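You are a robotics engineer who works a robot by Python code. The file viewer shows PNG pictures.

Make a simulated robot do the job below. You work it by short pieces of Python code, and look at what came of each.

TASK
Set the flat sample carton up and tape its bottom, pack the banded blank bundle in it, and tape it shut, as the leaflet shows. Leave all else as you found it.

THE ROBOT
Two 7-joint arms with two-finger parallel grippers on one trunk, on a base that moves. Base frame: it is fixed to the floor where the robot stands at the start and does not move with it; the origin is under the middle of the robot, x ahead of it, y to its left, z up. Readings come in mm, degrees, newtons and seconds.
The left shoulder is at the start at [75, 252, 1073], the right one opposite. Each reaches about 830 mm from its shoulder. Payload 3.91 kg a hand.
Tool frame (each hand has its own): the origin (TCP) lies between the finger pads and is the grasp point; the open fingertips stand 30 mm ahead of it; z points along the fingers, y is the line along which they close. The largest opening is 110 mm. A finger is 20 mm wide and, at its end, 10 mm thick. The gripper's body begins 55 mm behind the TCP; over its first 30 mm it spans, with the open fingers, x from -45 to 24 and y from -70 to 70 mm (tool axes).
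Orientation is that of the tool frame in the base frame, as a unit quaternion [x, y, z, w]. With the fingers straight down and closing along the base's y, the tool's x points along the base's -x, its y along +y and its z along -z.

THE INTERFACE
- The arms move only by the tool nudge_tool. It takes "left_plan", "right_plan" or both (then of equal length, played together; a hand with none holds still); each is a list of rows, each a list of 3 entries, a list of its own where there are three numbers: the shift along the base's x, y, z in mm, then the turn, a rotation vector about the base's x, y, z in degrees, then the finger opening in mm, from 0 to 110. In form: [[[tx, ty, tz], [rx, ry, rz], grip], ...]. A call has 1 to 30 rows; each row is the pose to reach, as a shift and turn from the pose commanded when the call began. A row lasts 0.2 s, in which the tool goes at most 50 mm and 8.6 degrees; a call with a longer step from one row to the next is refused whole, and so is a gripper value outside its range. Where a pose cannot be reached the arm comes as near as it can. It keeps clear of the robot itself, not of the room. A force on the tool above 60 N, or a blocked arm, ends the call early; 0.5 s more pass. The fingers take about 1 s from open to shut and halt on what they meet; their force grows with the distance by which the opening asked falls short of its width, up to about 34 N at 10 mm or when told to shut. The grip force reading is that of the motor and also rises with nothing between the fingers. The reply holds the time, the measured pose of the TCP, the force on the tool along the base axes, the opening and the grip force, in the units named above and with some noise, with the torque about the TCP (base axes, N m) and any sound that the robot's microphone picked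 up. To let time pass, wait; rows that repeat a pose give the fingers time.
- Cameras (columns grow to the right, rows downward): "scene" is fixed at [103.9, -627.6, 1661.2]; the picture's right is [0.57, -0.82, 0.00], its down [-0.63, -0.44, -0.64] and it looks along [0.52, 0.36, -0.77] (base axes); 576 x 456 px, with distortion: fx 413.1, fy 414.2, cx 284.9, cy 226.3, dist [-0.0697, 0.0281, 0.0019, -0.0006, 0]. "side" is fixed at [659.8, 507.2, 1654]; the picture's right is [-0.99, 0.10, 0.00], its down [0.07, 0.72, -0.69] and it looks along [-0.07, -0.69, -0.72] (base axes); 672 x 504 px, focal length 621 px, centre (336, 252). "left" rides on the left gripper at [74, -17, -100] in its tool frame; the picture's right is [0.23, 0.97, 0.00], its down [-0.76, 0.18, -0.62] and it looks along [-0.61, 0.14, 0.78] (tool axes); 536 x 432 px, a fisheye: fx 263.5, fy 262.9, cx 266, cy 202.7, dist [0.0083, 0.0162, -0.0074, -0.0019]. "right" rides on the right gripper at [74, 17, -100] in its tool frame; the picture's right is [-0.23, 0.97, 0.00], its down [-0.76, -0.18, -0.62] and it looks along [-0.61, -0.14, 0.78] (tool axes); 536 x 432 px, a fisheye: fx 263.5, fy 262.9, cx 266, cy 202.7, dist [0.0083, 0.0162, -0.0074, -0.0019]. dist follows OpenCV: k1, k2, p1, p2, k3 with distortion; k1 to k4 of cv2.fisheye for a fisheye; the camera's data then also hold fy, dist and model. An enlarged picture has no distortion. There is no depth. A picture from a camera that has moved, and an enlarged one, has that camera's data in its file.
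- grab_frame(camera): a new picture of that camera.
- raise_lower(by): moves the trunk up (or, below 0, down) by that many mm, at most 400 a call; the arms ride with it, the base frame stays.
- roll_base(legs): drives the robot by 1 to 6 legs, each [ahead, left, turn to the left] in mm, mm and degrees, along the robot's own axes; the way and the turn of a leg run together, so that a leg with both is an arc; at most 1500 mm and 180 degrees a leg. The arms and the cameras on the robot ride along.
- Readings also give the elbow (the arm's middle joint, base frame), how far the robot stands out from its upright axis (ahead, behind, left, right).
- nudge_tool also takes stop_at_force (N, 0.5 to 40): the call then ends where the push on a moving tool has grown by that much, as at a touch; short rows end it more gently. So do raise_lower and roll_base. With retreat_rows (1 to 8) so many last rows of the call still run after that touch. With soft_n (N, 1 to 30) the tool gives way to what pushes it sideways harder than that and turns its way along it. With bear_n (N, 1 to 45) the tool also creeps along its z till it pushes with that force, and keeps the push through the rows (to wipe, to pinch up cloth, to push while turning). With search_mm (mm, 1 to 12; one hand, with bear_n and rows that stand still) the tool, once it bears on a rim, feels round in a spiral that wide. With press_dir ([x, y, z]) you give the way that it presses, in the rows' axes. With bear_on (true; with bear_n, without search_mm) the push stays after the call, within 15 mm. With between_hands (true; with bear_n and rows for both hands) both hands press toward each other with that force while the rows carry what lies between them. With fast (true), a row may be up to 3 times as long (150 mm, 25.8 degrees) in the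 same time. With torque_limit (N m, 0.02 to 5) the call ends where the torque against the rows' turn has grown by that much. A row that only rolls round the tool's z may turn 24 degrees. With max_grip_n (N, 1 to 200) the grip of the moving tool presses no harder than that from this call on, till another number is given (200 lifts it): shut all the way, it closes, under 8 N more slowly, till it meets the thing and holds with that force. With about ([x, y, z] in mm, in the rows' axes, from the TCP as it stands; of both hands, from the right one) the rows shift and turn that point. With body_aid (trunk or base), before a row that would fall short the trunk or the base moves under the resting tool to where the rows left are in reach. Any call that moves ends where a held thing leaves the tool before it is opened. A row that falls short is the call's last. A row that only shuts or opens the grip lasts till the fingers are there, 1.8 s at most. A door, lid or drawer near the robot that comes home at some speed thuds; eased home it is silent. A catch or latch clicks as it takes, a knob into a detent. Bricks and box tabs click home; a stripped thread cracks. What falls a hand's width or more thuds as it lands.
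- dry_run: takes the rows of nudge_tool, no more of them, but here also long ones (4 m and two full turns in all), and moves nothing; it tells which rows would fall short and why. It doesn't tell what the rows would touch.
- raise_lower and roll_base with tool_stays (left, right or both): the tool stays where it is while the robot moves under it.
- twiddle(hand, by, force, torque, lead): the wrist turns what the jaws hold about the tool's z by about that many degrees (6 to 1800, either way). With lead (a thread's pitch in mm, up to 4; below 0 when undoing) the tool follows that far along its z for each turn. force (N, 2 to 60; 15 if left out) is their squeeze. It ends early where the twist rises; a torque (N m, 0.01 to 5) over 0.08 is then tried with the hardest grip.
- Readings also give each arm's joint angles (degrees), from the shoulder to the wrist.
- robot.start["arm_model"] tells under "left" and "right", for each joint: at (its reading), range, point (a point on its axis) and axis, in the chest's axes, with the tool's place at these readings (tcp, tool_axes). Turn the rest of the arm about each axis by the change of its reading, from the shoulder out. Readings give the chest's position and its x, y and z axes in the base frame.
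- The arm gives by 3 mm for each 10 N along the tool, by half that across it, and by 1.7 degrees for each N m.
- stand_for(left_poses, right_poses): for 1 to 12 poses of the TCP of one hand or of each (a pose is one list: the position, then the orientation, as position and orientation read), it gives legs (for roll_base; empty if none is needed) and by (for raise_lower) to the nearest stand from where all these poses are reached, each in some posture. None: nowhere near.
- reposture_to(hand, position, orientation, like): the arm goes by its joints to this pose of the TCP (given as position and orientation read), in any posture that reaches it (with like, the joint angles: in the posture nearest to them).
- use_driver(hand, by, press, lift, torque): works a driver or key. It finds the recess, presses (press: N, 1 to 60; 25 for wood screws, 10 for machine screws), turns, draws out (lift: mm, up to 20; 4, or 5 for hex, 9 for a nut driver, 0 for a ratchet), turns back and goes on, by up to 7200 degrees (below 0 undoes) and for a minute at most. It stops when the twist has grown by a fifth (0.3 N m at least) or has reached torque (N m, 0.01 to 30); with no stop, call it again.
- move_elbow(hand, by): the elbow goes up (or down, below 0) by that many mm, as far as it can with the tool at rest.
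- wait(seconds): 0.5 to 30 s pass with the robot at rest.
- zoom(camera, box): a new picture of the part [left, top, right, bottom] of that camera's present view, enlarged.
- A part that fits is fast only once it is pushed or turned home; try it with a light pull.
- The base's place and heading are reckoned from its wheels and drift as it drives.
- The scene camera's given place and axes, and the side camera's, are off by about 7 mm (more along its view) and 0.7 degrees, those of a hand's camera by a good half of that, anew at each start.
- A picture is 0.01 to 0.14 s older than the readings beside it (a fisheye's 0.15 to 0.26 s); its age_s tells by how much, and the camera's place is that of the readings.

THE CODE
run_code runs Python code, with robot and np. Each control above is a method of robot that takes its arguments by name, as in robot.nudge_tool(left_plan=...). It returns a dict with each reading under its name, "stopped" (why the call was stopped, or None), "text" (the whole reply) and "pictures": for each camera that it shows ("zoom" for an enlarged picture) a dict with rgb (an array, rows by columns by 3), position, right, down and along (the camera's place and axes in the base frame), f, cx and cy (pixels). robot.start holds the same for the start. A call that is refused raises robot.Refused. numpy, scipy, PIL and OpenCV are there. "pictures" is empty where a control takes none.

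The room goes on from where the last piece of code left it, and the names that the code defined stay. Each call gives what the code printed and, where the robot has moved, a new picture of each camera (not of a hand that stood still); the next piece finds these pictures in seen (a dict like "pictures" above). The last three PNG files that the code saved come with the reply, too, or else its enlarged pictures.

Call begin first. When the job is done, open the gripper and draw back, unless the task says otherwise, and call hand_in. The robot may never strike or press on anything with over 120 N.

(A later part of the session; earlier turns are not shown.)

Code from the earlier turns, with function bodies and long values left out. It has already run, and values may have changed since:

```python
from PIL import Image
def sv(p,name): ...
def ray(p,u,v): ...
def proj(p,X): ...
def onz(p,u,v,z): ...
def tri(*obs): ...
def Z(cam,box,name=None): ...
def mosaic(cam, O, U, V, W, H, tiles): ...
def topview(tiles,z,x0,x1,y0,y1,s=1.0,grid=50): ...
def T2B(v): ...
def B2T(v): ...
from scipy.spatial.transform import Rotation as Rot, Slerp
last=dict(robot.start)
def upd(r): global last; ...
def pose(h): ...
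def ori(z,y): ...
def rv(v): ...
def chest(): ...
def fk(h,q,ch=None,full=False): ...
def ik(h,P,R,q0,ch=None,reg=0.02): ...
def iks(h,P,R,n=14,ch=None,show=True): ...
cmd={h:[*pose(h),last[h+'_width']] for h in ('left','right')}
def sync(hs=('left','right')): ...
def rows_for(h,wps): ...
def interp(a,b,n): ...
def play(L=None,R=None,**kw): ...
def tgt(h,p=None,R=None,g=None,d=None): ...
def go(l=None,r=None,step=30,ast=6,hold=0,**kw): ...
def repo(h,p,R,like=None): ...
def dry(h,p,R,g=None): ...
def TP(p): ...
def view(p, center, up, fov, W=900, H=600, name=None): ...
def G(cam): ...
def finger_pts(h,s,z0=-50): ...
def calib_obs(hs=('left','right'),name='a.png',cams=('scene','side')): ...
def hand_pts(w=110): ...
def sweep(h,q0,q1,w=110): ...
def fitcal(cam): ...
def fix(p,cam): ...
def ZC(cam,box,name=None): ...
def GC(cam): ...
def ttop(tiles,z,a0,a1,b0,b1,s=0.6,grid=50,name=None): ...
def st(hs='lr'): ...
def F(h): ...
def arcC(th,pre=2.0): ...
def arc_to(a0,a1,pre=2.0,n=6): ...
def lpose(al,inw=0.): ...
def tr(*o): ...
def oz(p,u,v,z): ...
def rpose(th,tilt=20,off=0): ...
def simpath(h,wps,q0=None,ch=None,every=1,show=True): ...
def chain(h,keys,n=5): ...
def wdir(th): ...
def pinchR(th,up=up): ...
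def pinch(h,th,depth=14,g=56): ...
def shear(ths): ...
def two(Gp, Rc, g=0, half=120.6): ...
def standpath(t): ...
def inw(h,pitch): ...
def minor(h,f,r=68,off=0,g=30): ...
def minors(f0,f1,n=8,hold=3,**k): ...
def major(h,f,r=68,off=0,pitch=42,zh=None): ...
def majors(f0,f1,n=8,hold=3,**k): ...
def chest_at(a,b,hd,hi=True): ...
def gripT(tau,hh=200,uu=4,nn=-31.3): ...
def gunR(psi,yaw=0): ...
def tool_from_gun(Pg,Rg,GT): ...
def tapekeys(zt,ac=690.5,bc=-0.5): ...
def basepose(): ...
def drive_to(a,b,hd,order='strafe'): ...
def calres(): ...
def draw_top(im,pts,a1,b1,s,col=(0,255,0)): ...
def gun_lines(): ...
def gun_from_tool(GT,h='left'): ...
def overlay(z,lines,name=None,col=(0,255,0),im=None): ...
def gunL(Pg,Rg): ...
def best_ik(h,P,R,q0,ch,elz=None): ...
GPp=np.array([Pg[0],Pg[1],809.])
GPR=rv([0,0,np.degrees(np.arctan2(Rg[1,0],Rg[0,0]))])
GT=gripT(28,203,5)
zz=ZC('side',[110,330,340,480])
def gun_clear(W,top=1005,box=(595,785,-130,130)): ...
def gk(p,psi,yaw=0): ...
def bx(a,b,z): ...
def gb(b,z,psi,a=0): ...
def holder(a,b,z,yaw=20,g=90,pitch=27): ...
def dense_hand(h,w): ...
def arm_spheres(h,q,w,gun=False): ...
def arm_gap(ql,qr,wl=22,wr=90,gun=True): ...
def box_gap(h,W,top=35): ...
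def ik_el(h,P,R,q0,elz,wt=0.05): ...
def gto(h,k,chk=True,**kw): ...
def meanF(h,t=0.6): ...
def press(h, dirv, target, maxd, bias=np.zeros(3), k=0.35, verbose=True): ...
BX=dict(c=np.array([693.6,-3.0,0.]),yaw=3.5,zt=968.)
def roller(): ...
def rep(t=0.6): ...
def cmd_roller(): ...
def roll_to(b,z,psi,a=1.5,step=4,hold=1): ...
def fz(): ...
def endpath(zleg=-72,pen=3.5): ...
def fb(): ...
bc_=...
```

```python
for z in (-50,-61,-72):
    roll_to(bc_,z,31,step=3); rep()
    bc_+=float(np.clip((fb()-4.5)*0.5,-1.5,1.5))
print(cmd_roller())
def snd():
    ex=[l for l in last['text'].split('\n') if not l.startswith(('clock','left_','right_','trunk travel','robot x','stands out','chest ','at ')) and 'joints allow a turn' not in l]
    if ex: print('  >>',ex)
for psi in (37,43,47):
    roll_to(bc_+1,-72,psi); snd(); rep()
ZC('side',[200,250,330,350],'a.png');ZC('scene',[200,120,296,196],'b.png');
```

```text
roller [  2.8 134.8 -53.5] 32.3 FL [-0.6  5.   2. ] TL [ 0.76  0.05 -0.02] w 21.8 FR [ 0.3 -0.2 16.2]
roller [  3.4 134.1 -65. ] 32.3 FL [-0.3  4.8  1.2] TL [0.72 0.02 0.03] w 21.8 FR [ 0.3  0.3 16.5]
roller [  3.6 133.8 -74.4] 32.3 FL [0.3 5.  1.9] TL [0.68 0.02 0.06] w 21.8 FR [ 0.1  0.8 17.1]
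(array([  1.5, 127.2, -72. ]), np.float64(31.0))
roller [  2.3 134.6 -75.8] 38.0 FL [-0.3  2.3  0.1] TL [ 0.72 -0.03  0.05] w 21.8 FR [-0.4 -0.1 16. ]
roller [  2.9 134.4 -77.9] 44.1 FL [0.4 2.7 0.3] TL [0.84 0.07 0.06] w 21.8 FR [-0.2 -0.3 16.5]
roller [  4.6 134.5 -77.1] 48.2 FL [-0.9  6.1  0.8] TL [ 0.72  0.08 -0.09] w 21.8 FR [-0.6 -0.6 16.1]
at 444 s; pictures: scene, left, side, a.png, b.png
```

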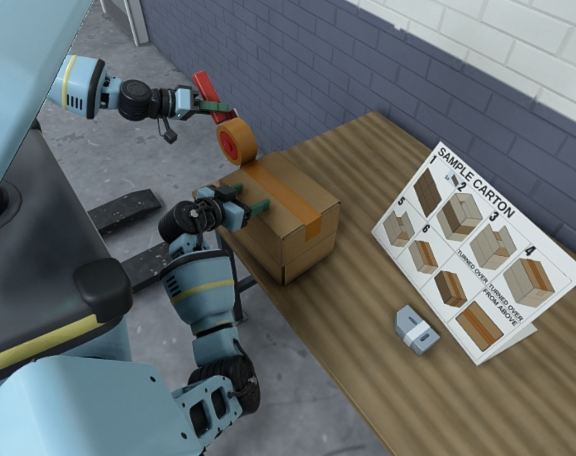

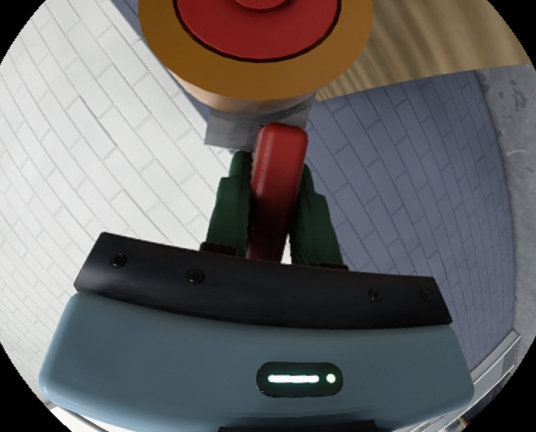

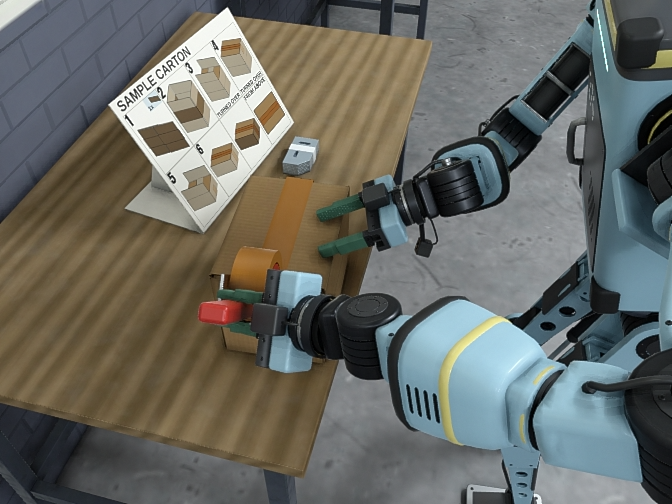

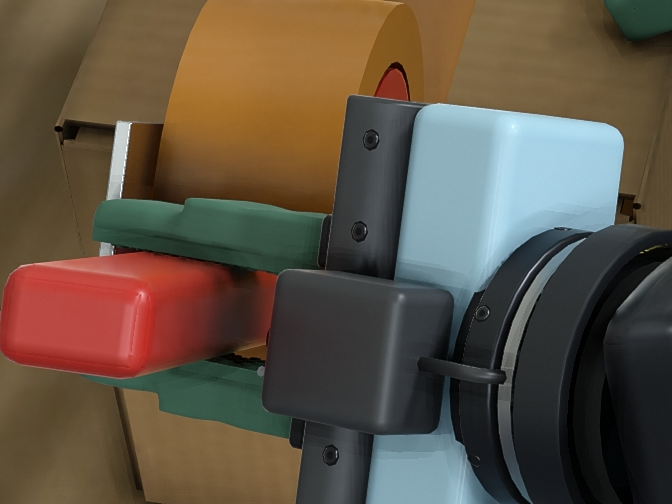

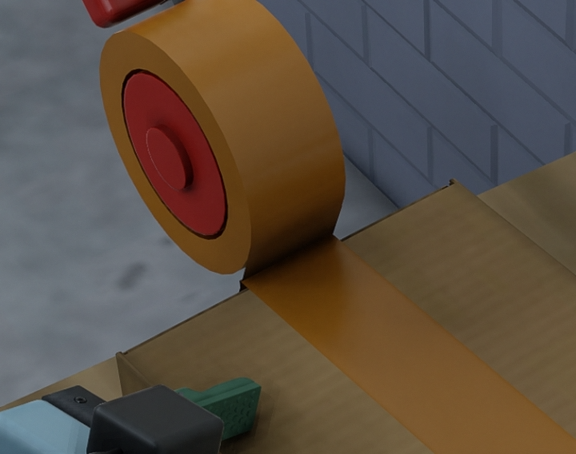

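```python
rep(2.0);rep(2.0)
print(last['text'])
z=ZC('scene',[190,90,310,190]);Pg,Rg=gun_from_tool(GT);overlay(z,gunL(Pg,Rg),'a.png')
z2=ZC('side',[190,150,400,370]);ttop([z2],966,570,830,-160,160,s=0.45,grid=20,name='b.png');
```

```text
roller [  4.6 134.5 -77. ] 48.2 FL [-0.1  6.4  1.3] TL [ 0.71  0.1  -0.09] w 21.8 FR [ 0.1 -0.4 16.4]
roller [  4.6 134.4 -77. ] 48.2 FL [-1.3  5.8  1.8] TL [ 0.68  0.08 -0.08] w 21.8 FR [-0.2 -0.5 17.2]
clock: 448.1
left_position: [721.0, 17.2, 1063.2]
left_orientation: [-0.075, 0.816, -0.368, 0.44]
left_wrist_force: [0.8, 5.6, -2.5]
left_mean force: [1.77, 5.75, -2.43]
left_torque: [0.67, -0.15, -0.08]
left_width: 21.8
left_grip_force: 34.6
left_joint angles: [129.4, 81.0, -140.1, 113.9, 165.8, 15.2, -30.6]
left_elbow: [375.9, 317.0, 1251.2]
right_position: [575.9, -190.9, 989.4]
right_orientation: [0.026, 0.833, -0.016, 0.553]
right_wrist_force: [-0.3, -0.4, 17.2]
right_mean force: [0.15, -0.34, 16.67]
right_torque: [-0.09, -0.38, -0.04]
right_width: 70.3
right_grip_force: 0.1
right_joint angles: [41.7, -10.4, -65.8, 93.9, -31.0, -74.1, 55.2]
right_elbow: [225.9, -415.8, 963.8]
trunk travel left (down, up): [-492.0, 22.0]
robot x, y, heading: [98.4, -197.3, -18.6]
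stands out: [552.0, 280.0, 649.0, 316.0]
chest position: [101.5, -199.6, 1244.2]
chest axes: [[0.926, -0.3102, -0.215], [0.3176, 0.9482, -0.0004], [0.204, -0.0679, 0.9766]]
at 448 s; pictures: scene, side, a.png, b.png
```

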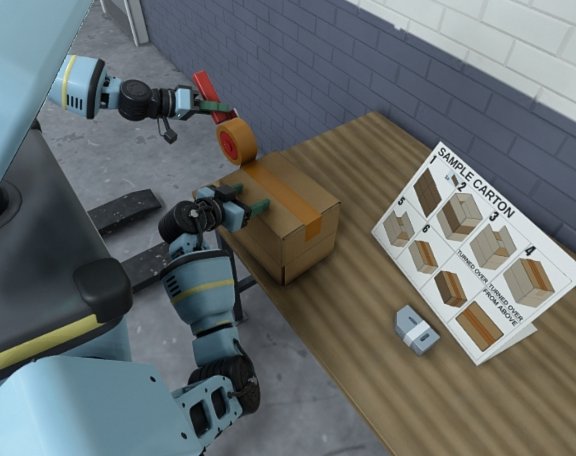

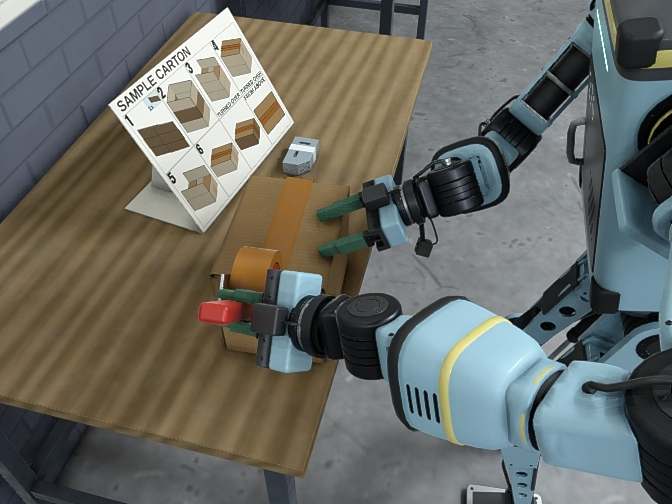

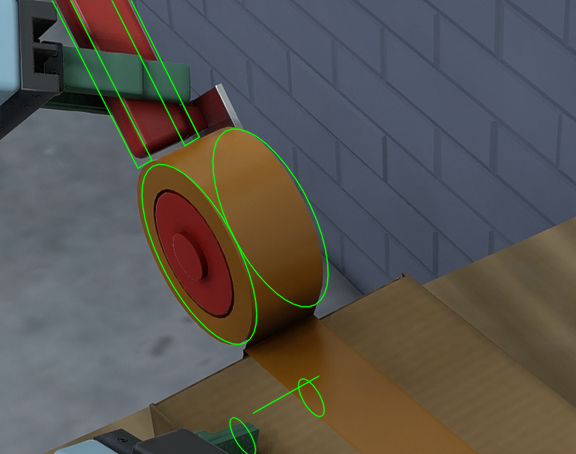

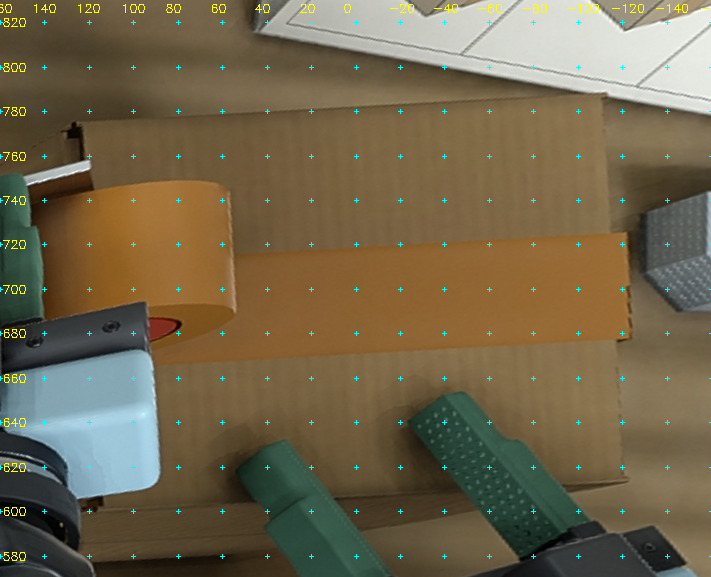

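```python
roll_to(130,-72,40); snd(); rep()
roll_to(138,-74,25); snd(); rep()
roll_to(140,-74,12); snd(); rep(); st('l')
ZC('side',[215,270,327,354],'a.png');
```

```text
roller [  2.3 134.3 -74.7] 40.8 FL [-0.2  0.6 -0.3] TL [0.31 0.   0.01] w 21.8 FR [ 0.   0.5 15.9]
roller [  2.  139.6 -77.3] 25.7 FL [-0.3 -0.5 -0.1] TL [0.35 0.09 0.02] w 21.8 FR [ 0.2  0.5 15.6]
roller [  3.1 141.2 -76.9] 13.0 FL [-0.3  0.5  0.6] TL [ 0.39  0.02 -0.01] w 21.8 FR [-0.2 -1.1 16.9]
l p [670.1 337.7 967.1] z [ 0.91 -0.4  -0.11] y [-0.02  0.22 -0.97] w 21.8 gf 33.5 F [-0.1  0.3 -3.7] T [ 0.39  0.02 -0.01] q [84, 77, -115, 84, 65, 39, 96]
at 455 s; pictures: scene, left, side, a.png
```

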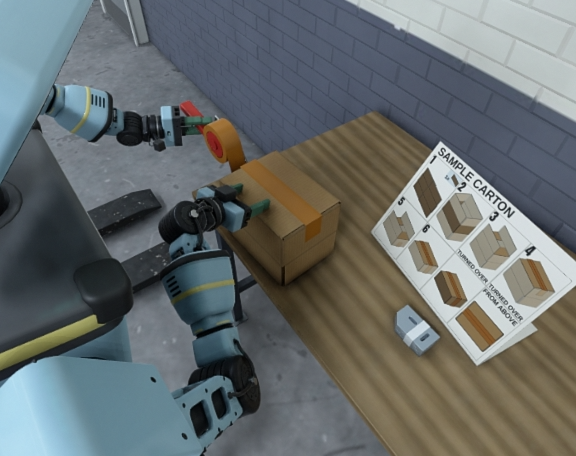

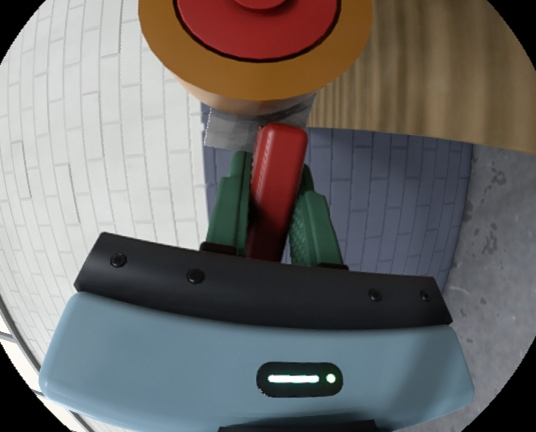

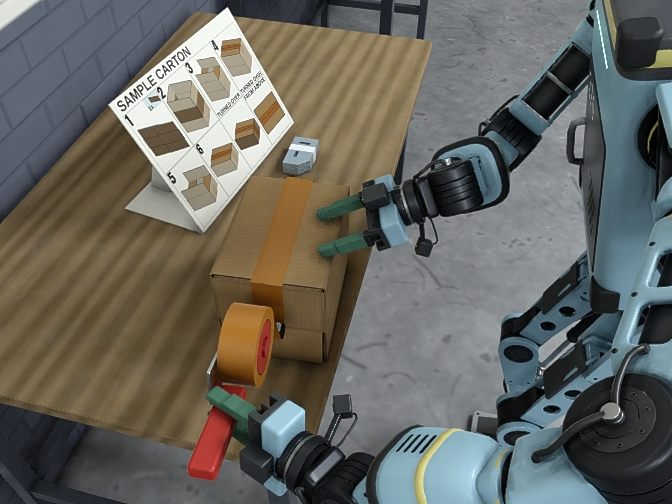

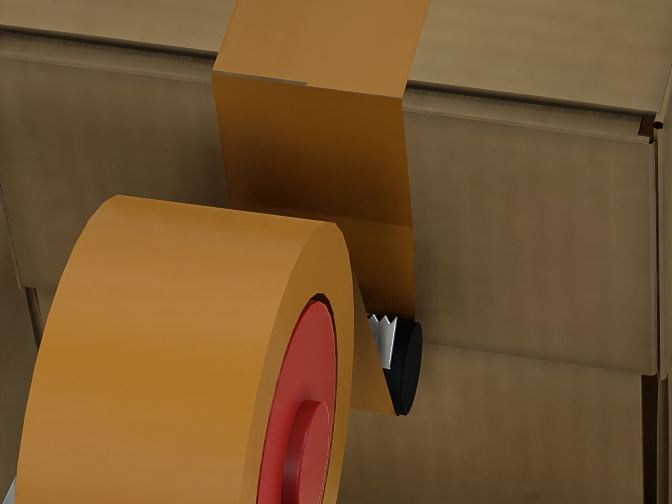

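```python
BX['c']=np.array([694.3,3.5,0.]);BX['yaw']=3.2
def tobox(X): return (rv([0,0,BX['yaw']]).T@(np.array(X)-BX['c']-[0,0,BX['zt']])).round(1)
def onwall(p,u,v,bw):
    o,d=ray(p,u,v);o=B2T(o);d=B2T(d);Rb=rv([0,0,BX['yaw']]);ob=Rb.T@(o-BX['c']-[0,0,BX['zt']]);db=Rb.T@d
    return (ob+db*(bw-ob[1])/db[1]).round(1)
za=ZC('side',[215,270,327,354])
for uv in ((402,98),(213,70),(413,225),(414,320),(655,373),(652,143),(20,288),(430,110)): print(uv,onwall(za,*uv,122))
print(roller())
for uv in ((105,205),(160,215),(108,245),(140,270),(405,324),(362,325),(407,262),(75,200),(98,250),(93,186)):
    X=oz(zz,*uv,783);print(uv,(GPR.T@(X-GPp-[-1,-3,0])).round())
print(cmd_roller())
(a0,b0,z0),p0=cmd_roller(); roll_to(b0+8,z0,p0,a0); snd(); rep()
zb=ZC('side',[215,270,327,354],'a.png');
```

```text
(402, 98) [-24.1 122.   -1.5]
(213, 70) [ 23.2 122.   -0.4]
(413, 225) [-24.3 122.  -50.7]
(414, 320) [-22.5 122.  -90.5]
(655, 373) [-86.3 122.  -98.9]
(652, 143) [-86.  122.   -5.9]
(20, 288) [  85.3  122.  -100.6]
(430, 110) [-31.  122.   -4.6]
(array([  1.6, 144.2, -76.9]), np.float64(13.0), array([-1.  , -0.01,  0.  ]))
(105, 205) [ 10.   6. -26.]
(160, 215) [ 41.  -1. -26.]
(108, 245) [ 16. -19. -26.]
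(140, 270) [ 35. -34. -26.]
(405, 324) [178. -71. -26.]
(362, 325) [156. -70. -26.]
(407, 262) [177. -34. -26.]
(75, 200) [ -7.  10. -26.]
(98, 250) [ 11. -21. -26.]
(93, 186) [  1.  19. -26.]
(array([  0. , 143.1, -74. ]), np.float64(12.0))
roller [  0.8 152.5 -78.9] 12.9 FL [-0.3 -0.2 -0.1] TL [0.32 0.05 0.01] w 21.8 FR [-1.1  0.6 16.2]
at 457 s; pictures: scene, left, side, a.png
```

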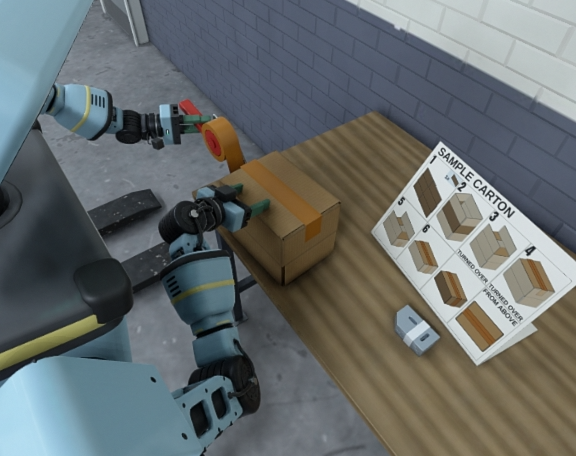

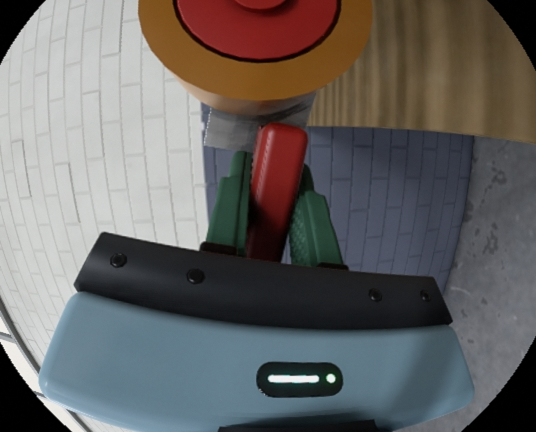

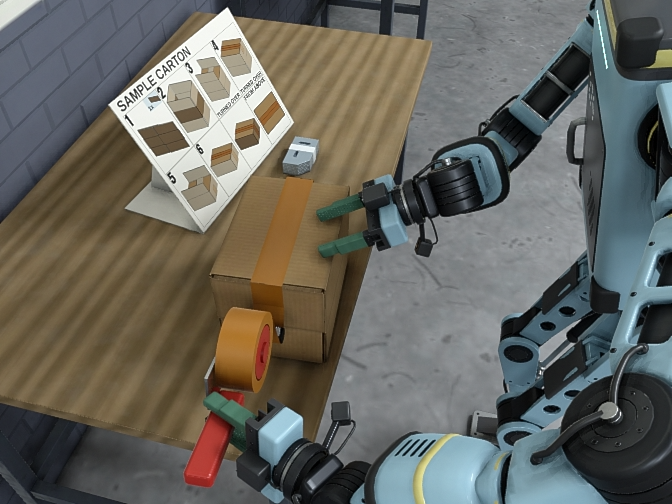

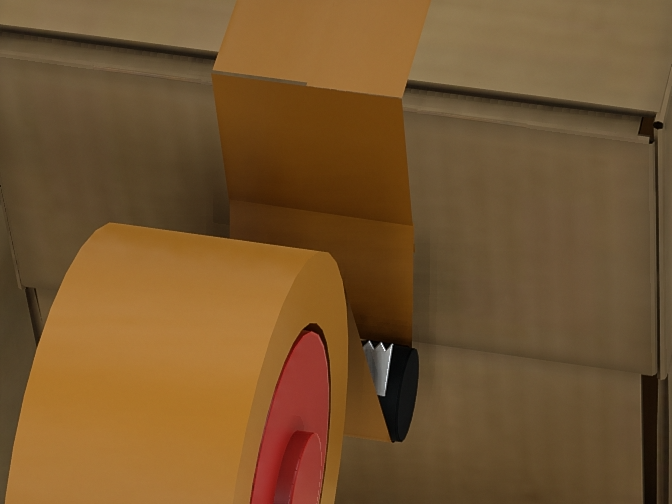

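```python
sb=rv([0,0,BX['yaw']])[:,1]
for b,z,psi in ((161,-60,20),(162,-40,28),(155,-22,30)):
    roll_to(b,z,psi,0); snd(); rep()
zb=ZC('side',[215,250,327,334],'a.png');ZC('scene',[190,110,286,186],'b.png'); st('l')
```

```text
roller [  1.  161.7 -62.9] 20.6 FL [ 0.   1.1 -0.3] TL [ 0.36  0.02 -0.02] w 21.8 FR [-0.2  0.3 16. ]
roller [ -0.  163.2 -41.9] 28.5 FL [ 0.7 -0.   0.2] TL [ 0.38 -0.01  0.02] w 21.8 FR [-0.  -0.2 16. ]
roller [  1.  158.8 -25.3] 30.9 FL [-1.4  0.7  0.7] TL [0.36 0.03 0.01] w 21.8 FR [ 0.8  0.2 17.1]
l p [ 671.5  319.5 1073.9] z [ 0.91 -0.35 -0.24] y [-0.03  0.51 -0.86] w 21.8 gf 33.8 F [-1.2  0.5 -3.6] T [0.36 0.03 0.01] q [99, 88, -108, 102, 41, 9, 104]
at 463 s; pictures: scene, left, side, a.png, b.png
```

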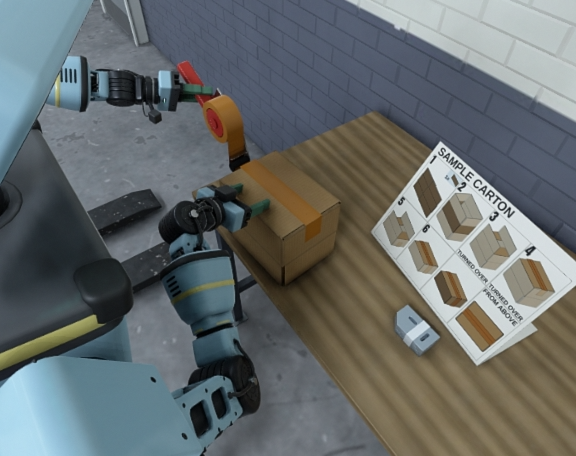

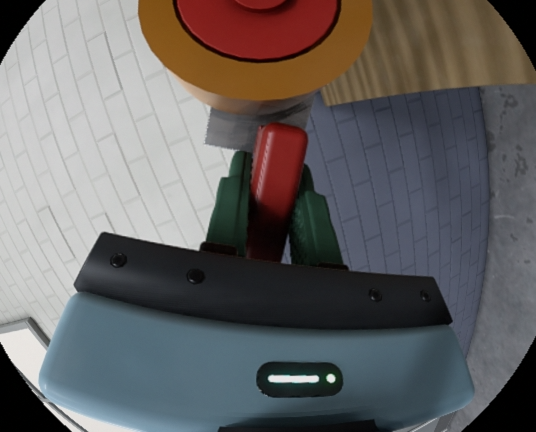

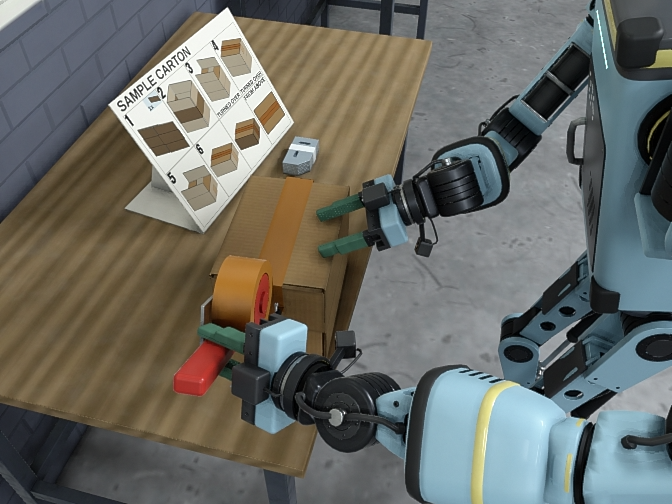

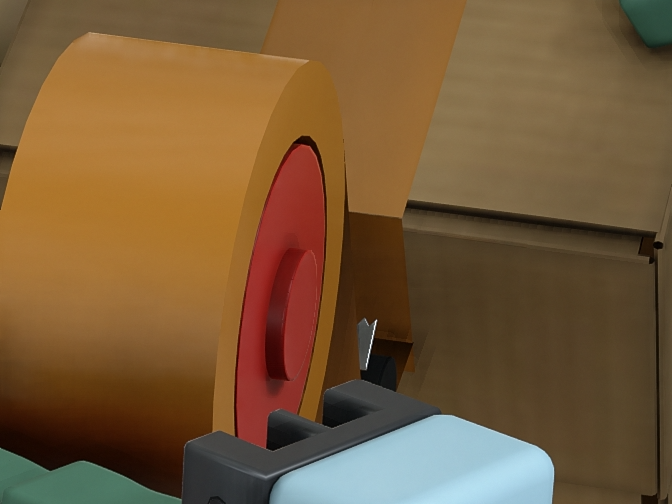

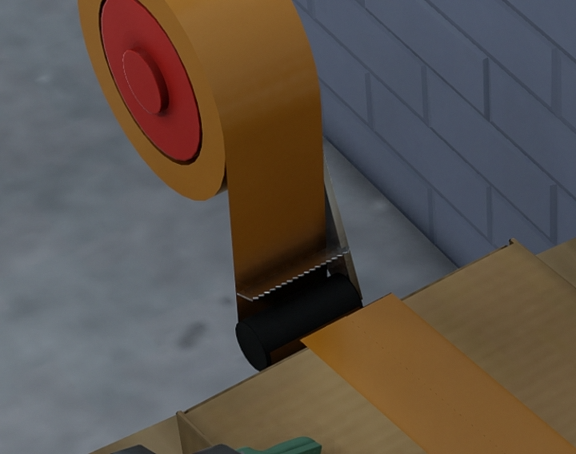

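```python
press('right',[0,0,-1],26,8,k=0.3,verbose=False)
roll_to(150,-45,35,0); roll_to(136,-55,42,0); rep()
for b,psi in ((133,47),(131,50),(130,53),(129,55),(128,57)):
    roll_to(b,-55,psi,0); snd(); rep(1.0)
    if fb()>8: break
st('l');ZC('scene',[190,110,286,186],'b.png');
```

```text
OFF right 8.8 1.5
roller [  0.3 139.1 -57.5] 42.9 FL [0.6 0.3 0.5] TL [ 0.34  0.01 -0.02] w 21.8 FR [ 0.2  0.3 23.9]
roller [ -0.1 136.  -58.4] 47.7 FL [-0.   0.6 -0.1] TL [0.31 0.05 0.01] w 21.8 FR [ 0.2  0.6 23.8]
  >> ['heard: snap']
roller [  0.2 135.2 -58.3] 51.2 FL [0.4 3.1 0.5] TL [0.6  0.02 0.01] w 21.8 FR [ 1.3 -0.6 24.3]
roller [ -0.5 136.9 -59. ] 54.7 FL [-0.4  6.   2.3] TL [0.78 0.09 0.01] w 21.8 FR [ 1.3 -0.6 24.1]
roller [ -0.4 140.1 -57.4] 57.0 FL [-1.4  7.8  3.6] TL [ 0.91  0.13 -0.06] w 21.8 FR [ 0.5 -0.9 23.3]
roller [ -0.  140.8 -57.2] 59.0 FL [-1.2 10.   6.5] TL [ 1.05  0.13 -0.09] w 21.8 FR [-0.6  0.3 23.9]
l p [ 675.4  221.2 1100.9] z [ 0.9  -0.18 -0.4 ] y [-0.05  0.86 -0.51] w 21.8 gf 33.8 F [-1.   9.8  2.2] T [ 1.05  0.13 -0.09] q [32, 71, -21, 120, 39, -40, 73]
at 481 s; pictures: scene, left, side, b.png
```

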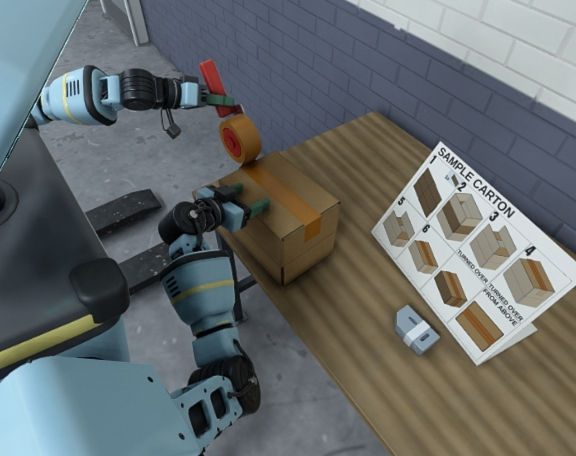

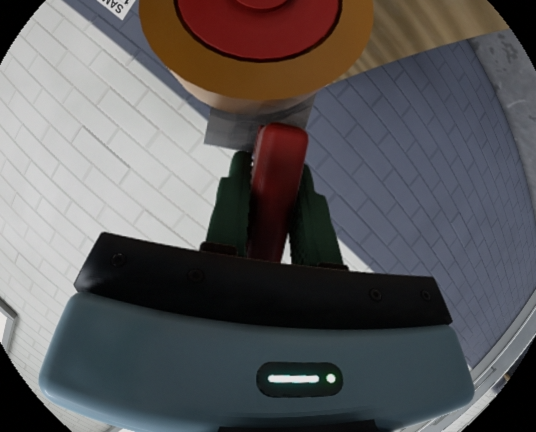

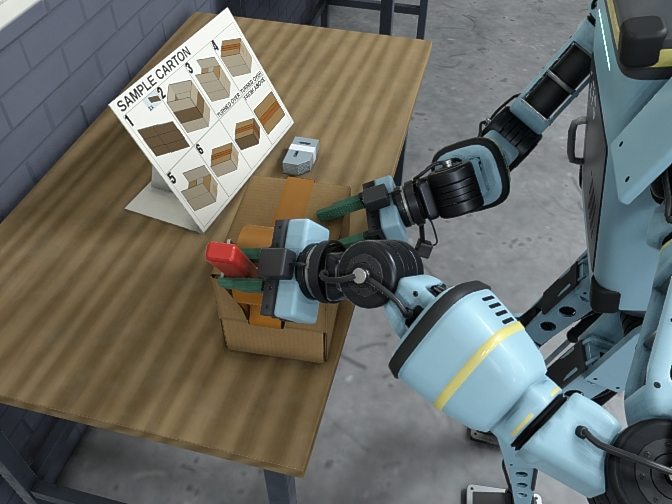

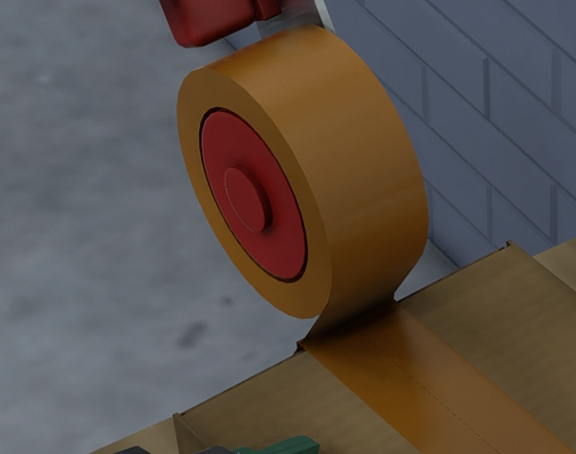

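```python
roll_to(140,-55,57,0,step=2); snd(); roll_to(165,-55,50,0); snd(); rep()
ZC('scene',[170,100,266,176],'b.png');
roll_to(200,-60,20,0,step=8); snd(); rep()
zb=ZC('side',[205,260,345,365],'a.png');
```

```text
roller [  0.1 168.1 -57.6] 50.8 FL [-0.9  0.2  0.8] TL [0.28 0.02 0.  ] w 21.8 FR [-0.2  0.  24.3]
roller [  0.6 200.8 -63. ] 20.9 FL [-0.5  0.3  0.4] TL [ 0.38  0.06 -0.01] w 21.8 FR [ 0.  -0.6 24.7]
at 490 s; pictures: scene, left, side, b.png, a.png
```

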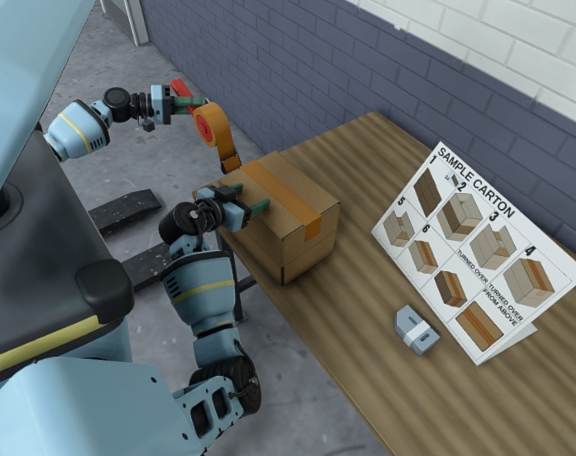

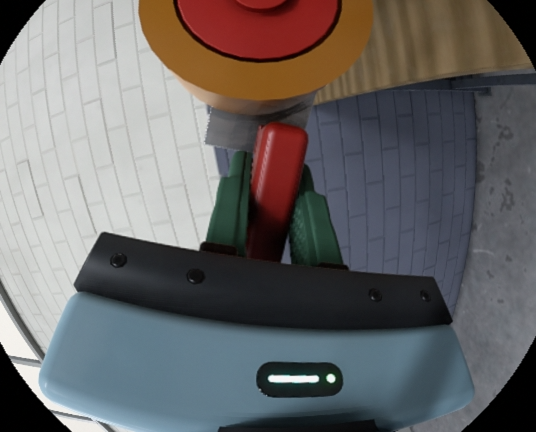

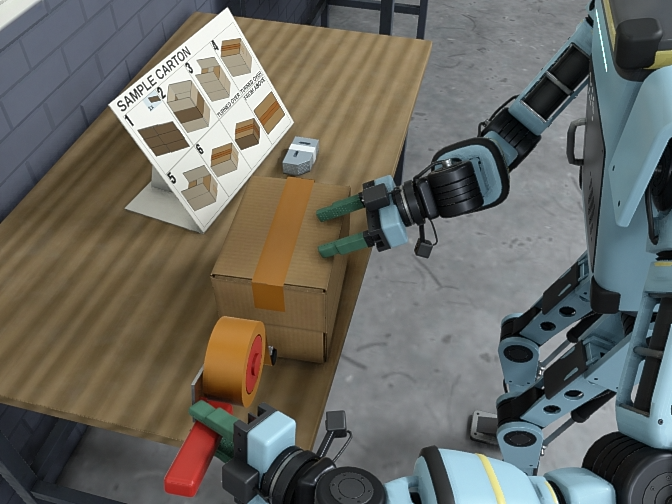

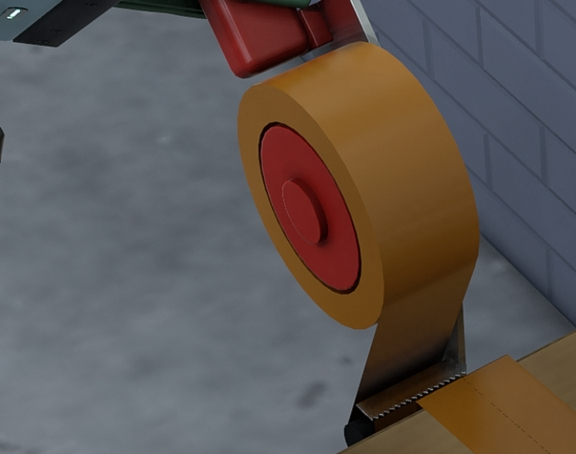

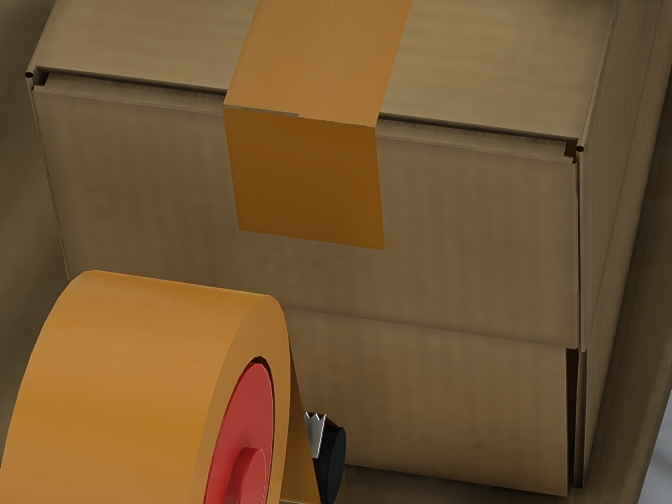

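```python
sync(['right'])
go(r=dict(d=[0,0,25]),step=4,hold=1)
gto('right',(np.array([520,-150,1010.]),cmd['right'][1],70),chk=False); gto('right',(np.array([540,-300,1000.]),cmd['right'][1],70),chk=False)
Ppk,Rpk=tool_from_gun(GPp,GPR,GT)
keys=[gb(215,60,60),gb(240,80,110),(np.array([680,230,1120.]),gk([0,0,0],165)[1],0),(np.array([660,290,1000.]),Rpk,0)]
W=chain('left',keys,6); print(gun_clear(W,top=970)); simpath('left',W,every=4)
for k in keys:
    if not gto('left',k,chk=False,ast=5): break
st('l')
z1=ZC('scene',[200,140,360,300],'a.png'); z2=ZC('side',[190,160,400,370],'b.png')
```

```text
OFF right 11.9 2.1
56.69061484904998
0 e0 m53 [9, 56, 13, 91, 111, -36, 9] el [ 196.  375. 1055.]
4 e0 m33 [15, 83, 6, 111, 77, -32, 51] el [ 207.  427. 1204.]
8 e0 m21 [60, 64, -24, 123, 46, -75, 47] el [ 311.  391. 1153.]
12 e0 m17 [74, 53, -47, 127, 22, -95, 32] el [ 379.  350. 1155.]
16 e0 m17 [69, 63, -63, 127, -3, -87, 15] el [ 331.  381. 1152.]
20 e0 m23 [75, 79, -75, 121, 24, -49, -50] el [ 259.  419. 1205.]
23 e0 m39 [85, 72, -82, 105, 61, -66, -127] el [ 301.  406. 1205.]
l p [658.6 289.1 999.1] z [ 0.46  0.12 -0.88] y [ 0.25 -0.97  0.  ] w 21.8 gf 34.2 F [ 0.8 -0.5 -1.4] T [-0.17  0.31 -0.02] q [-30, 147, -4, 106, 72, -13, -93]
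at 512 s; pictures: scene, right, left, side, a.png, b.png
```

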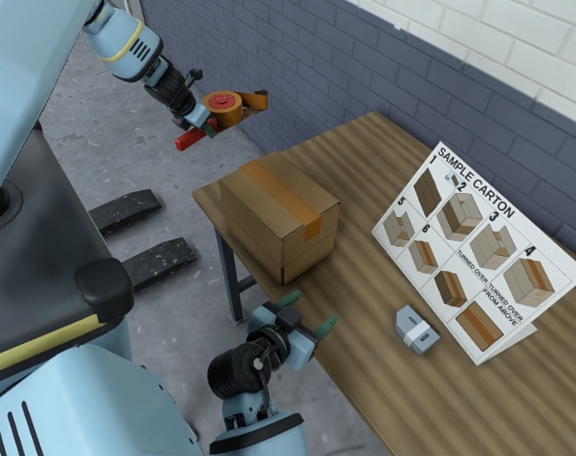

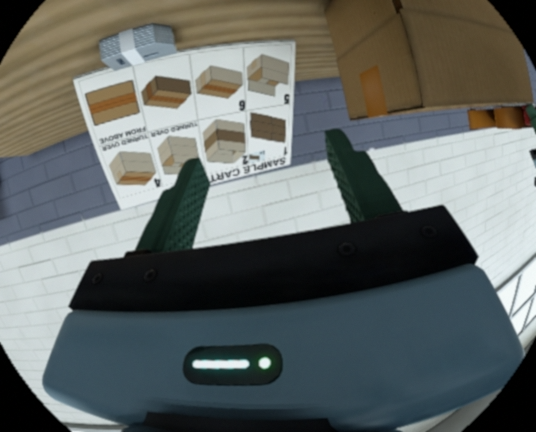

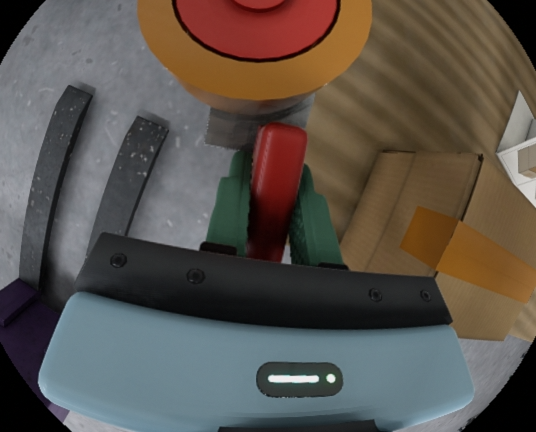

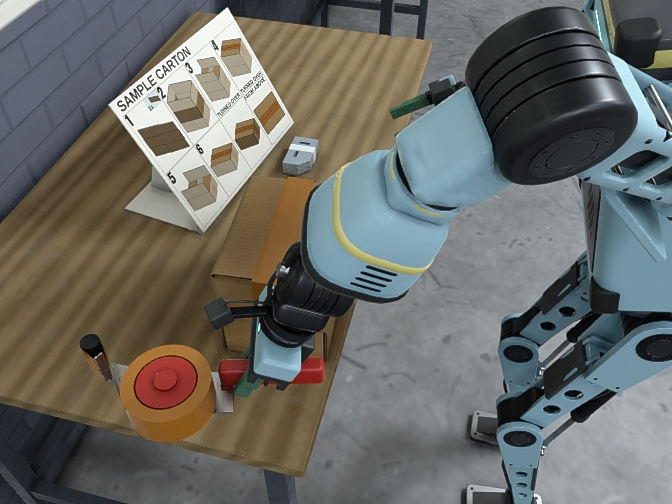

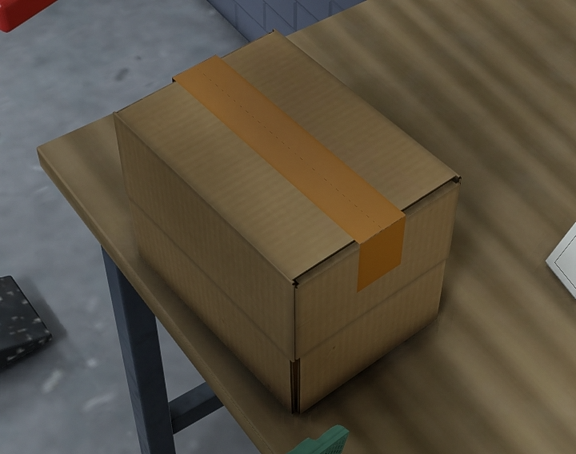

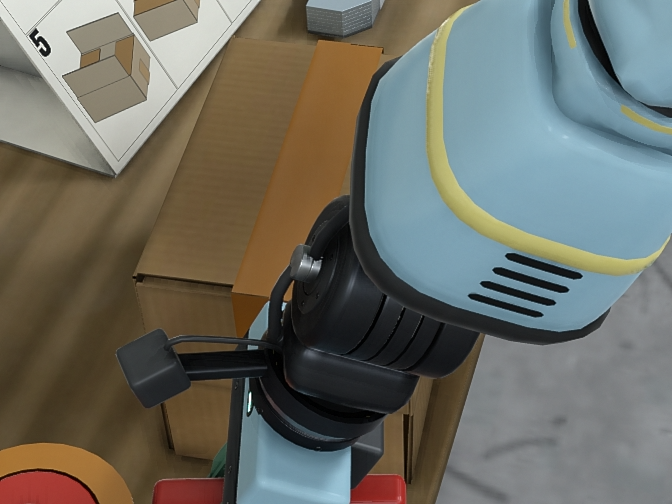

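```python
print(B2T(last['left_elbow']))
upd(robot.move_elbow(hand='left',by=-300)); st('l'); print(B2T(last['left_elbow']))
simpath('left',chain('left',[(Ppk,Rpk,0)],4),every=1);
```

```text
[ 394.05  280.69 1416.7 ]
l p [659.  288.3 999.3] z [ 0.45  0.11 -0.88] y [ 0.25 -0.97  0.  ] w 21.8 gf 33.8 F [ 0.4  0.7 -5.1] T [-0.15  0.29 -0.01] q [-63, 110, 58, 105, 66, -54, -121]
['left hand out of reach, approached as far as the arm can: row 1']
[ 313.67  402.18 1266.5 ]
0 e0 m0 [-66, 116, 53, 103, 60, -49, -112] el [ 340.  389. 1260.]
1 e0 m0 [-66, 124, 42, 100, 55, -41, -100] el [ 376.  365. 1263.]
2 e0 m0 [-66, 136, 29, 95, 48, -31, -81] el [ 425.  321. 1270.]
3 e20 m0 [-66, 147, 17, 93, 36, -22, -57] el [ 459.  274. 1274.]
at 514 s; pictures: scene, side
```

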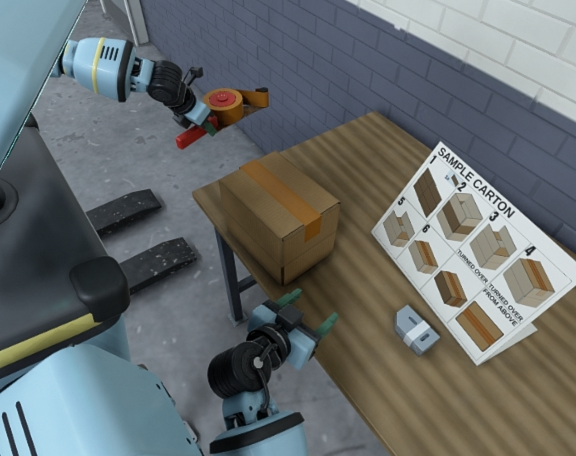

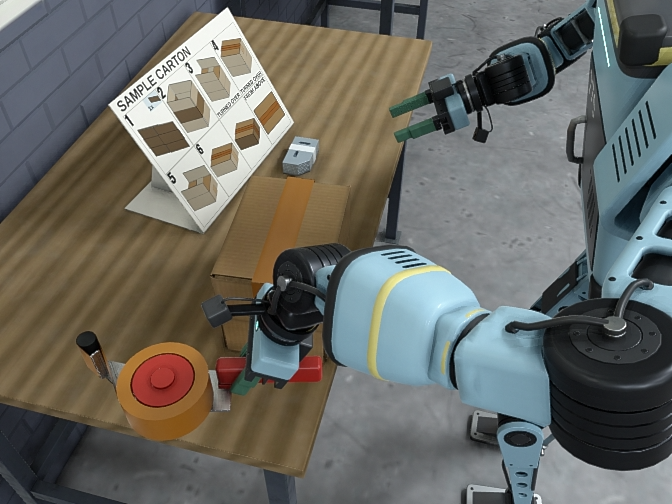

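```python
q0=np.array(last['left_joint angles']);Pt=np.array([640,330,1040.])
q1,e=ik_el('left',Pt,Rpk,np.array([60,74,-52,109,56,-64,-118.]),1180,0.01);print(q1,e)
Wj=[(*fk('left',q0*(1-t)+q1*t),0) for t in np.linspace(0,1,11)]
for w in Wj: print(w[0].round(),np.degrees(Rot.from_matrix(w[1]@Rpk.T).magnitude()).round())
print(gun_clear(Wj,top=970))
if gun_clear(Wj,top=970)>40 and min(w[0][2] for w in Wj)>930:
    repo('left',Pt,Rpk,like=q1); st('l')
```

```text
[  56.08   74.53  -42.26  106.29   61.75  -74.82 -137.8 ] 5.3677232457289225e-05
[ 659.  289. 1000.] 1.0
[ 648.  338. 1025.] 5.0
[ 631.  378. 1042.] 9.0
[ 613.  409. 1052.] 12.0
[ 597.  428. 1053.] 14.0
[ 587.  435. 1048.] 15.0
[ 584.  431. 1040.] 14.0
[ 589.  416. 1032.] 12.0
[ 602.  393. 1028.] 9.0
[ 620.  363. 1030.] 5.0
[ 640.  330. 1040.] 0.0
94.4936837634721
Traceback (most recent call last):
  File "code96", line 8, in <module>
    repo('left',Pt,Rpk,like=q1); st('l')
    ~~~~^^^^^^^^^^^^^^^^^^^^^^^
  File "code8", line 81, in repo
    upd(robot.reposture_to(**kw)); sync()
        ~~~~~~~~~~~~~~~~~~^^^^^^
Refused: it found no way there; nothing moved
at 514 s; pictures: scene, side
```

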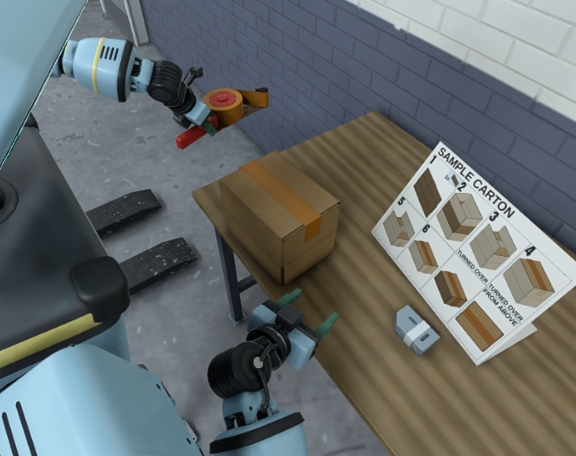

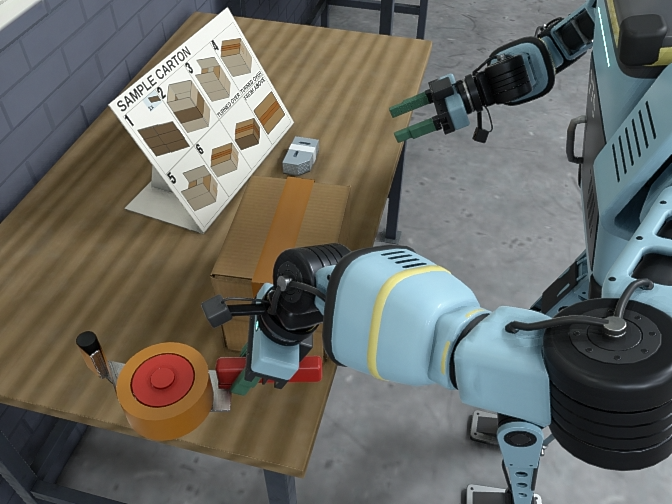

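```python
sync(['left'])
go(l=dict(p=[575,470,1030],R=Rpk),step=20); st('l'); print(B2T(last['left_elbow']))
upd(robot.move_elbow(hand='left',by=-150)); sync(['left']); st('l'); print(B2T(last['left_elbow']))
simpath('left',chain('left',[(np.array([660,290,960.]),Rpk,0),(Ppk,Rpk,0)],4),every=1);
```

```text
l p [ 576.8  471.  1029.9] z [ 0.45  0.12 -0.88] y [ 0.25 -0.97 -0.  ] w 21.8 gf 34.3 F [ 0.4 -0.8 -4.6] T [-0.14  0.31  0.  ] q [-36, 86, 43, 96, 77, -59, -160]
[ 182.87  431.49 1226.8 ]
l p [ 575.6  470.1 1028.8] z [ 0.45  0.12 -0.88] y [ 0.25 -0.97 -0.  ] w 21.8 gf 33.3 F [ 0.9 -0.5 -3.7] T [-0.15  0.31 -0.01] q [0, 74, 20, 97, 68, -72, -164]
[ 183.84  419.23 1154.5 ]
0 e0 m15 [12, 71, 6, 100, 62, -73, -157] el [ 205.  414. 1140.]
1 e0 m20 [23, 65, -4, 103, 54, -77, -152] el [ 231.  399. 1109.]
2 e0 m24 [30, 59, -12, 104, 48, -81, -148] el [ 258.  379. 1082.]
3 e0 m27 [35, 52, -18, 103, 41, -83, -145] el [ 286.  354. 1058.]
4 e0 m28 [34, 49, -21, 101, 37, -80, -144] el [ 287.  341. 1042.]
5 e0 m30 [33, 45, -24, 98, 33, -77, -142] el [ 289.  326. 1026.]
6 e0 m30 [33, 42, -26, 94, 29, -73, -142] el [ 291.  309. 1010.]
7 e0 m31 [32, 38, -29, 89, 25, -69, -141] el [295. 290. 996.]
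at 520 s; pictures: scene, left, side
```

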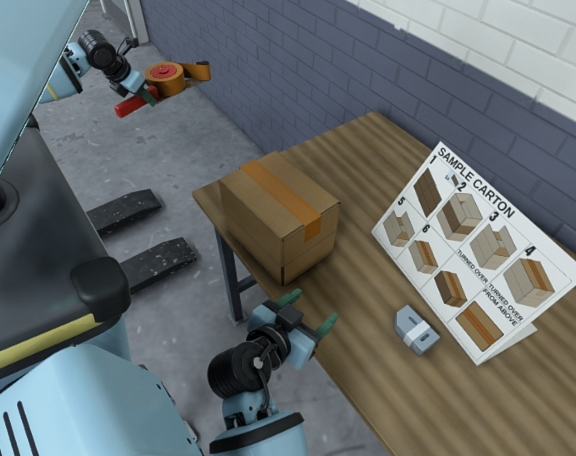

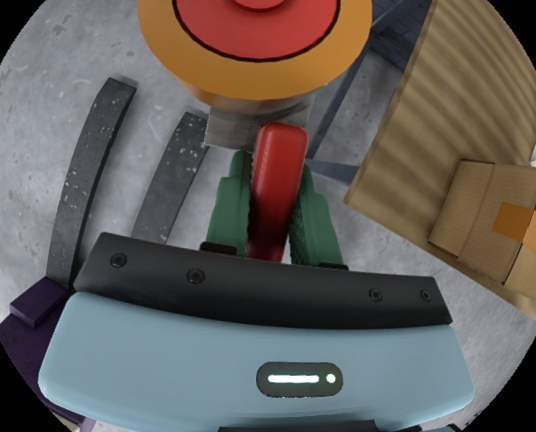

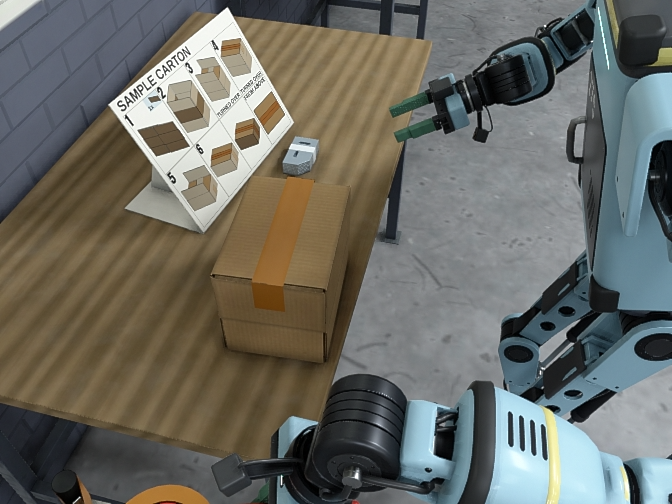

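```python
def park():
    go(l=dict(p=[660,270,960],R=Rpk),step=25)
    go(l=dict(p=Ppk+[0,0,12]),step=15,hold=2); st('l')
    for i in range(8):
        go(l=dict(d=[0,0,-3 if i<3 else -1.5]),hold=1); f=meanF('left')
        if f[2]>-1.0: break
    st('l'); global GPp,GPR
    Pg,Rg=gun_from_tool(GT); GPp=np.array([Pg[0],Pg[1],809.]);GPR=rv([0,0,np.degrees(np.arctan2(Rg[1,0],Rg[0,0]))]); print(Pg)
    go(l=dict(g=46),hold=3)
    go(l=dict(d=-Rpk[:,2]*90),step=15)
park()
go(l=dict(p=[660,290,980]))
z1=ZC('scene',[200,140,360,300]); z2=ZC('side',[190,160,400,370])
im=np.hstack([ttop([z1],967,570,830,-160,160,s=0.45,grid=20),ttop([z2],967,570,830,-160,160,s=0.45,grid=20)]);Image.fromarray(im).save('c.png')
```

```text
l p [674.9 220.7 828.2] z [ 0.46  0.11 -0.88] y [ 0.25 -0.97  0.01] w 21.8 gf 33.9 F [-0.3  0.1 -4.4] T [-0.19  0.31 -0.02] q [35, 41, -33, 91, 28, -69, -138]
l p [674.6 222.  813.1] z [ 0.46  0.12 -0.88] y [ 0.25 -0.97  0.  ] w 21.8 gf 33.7 F [-0.4  0.2  2.9] T [ 0.02  0.22 -0.05] q [34, 41, -33, 90, 27, -67, -137]
[878.93 243.23 809.49]
at 539 s; pictures: scene, left, side, c.png
```

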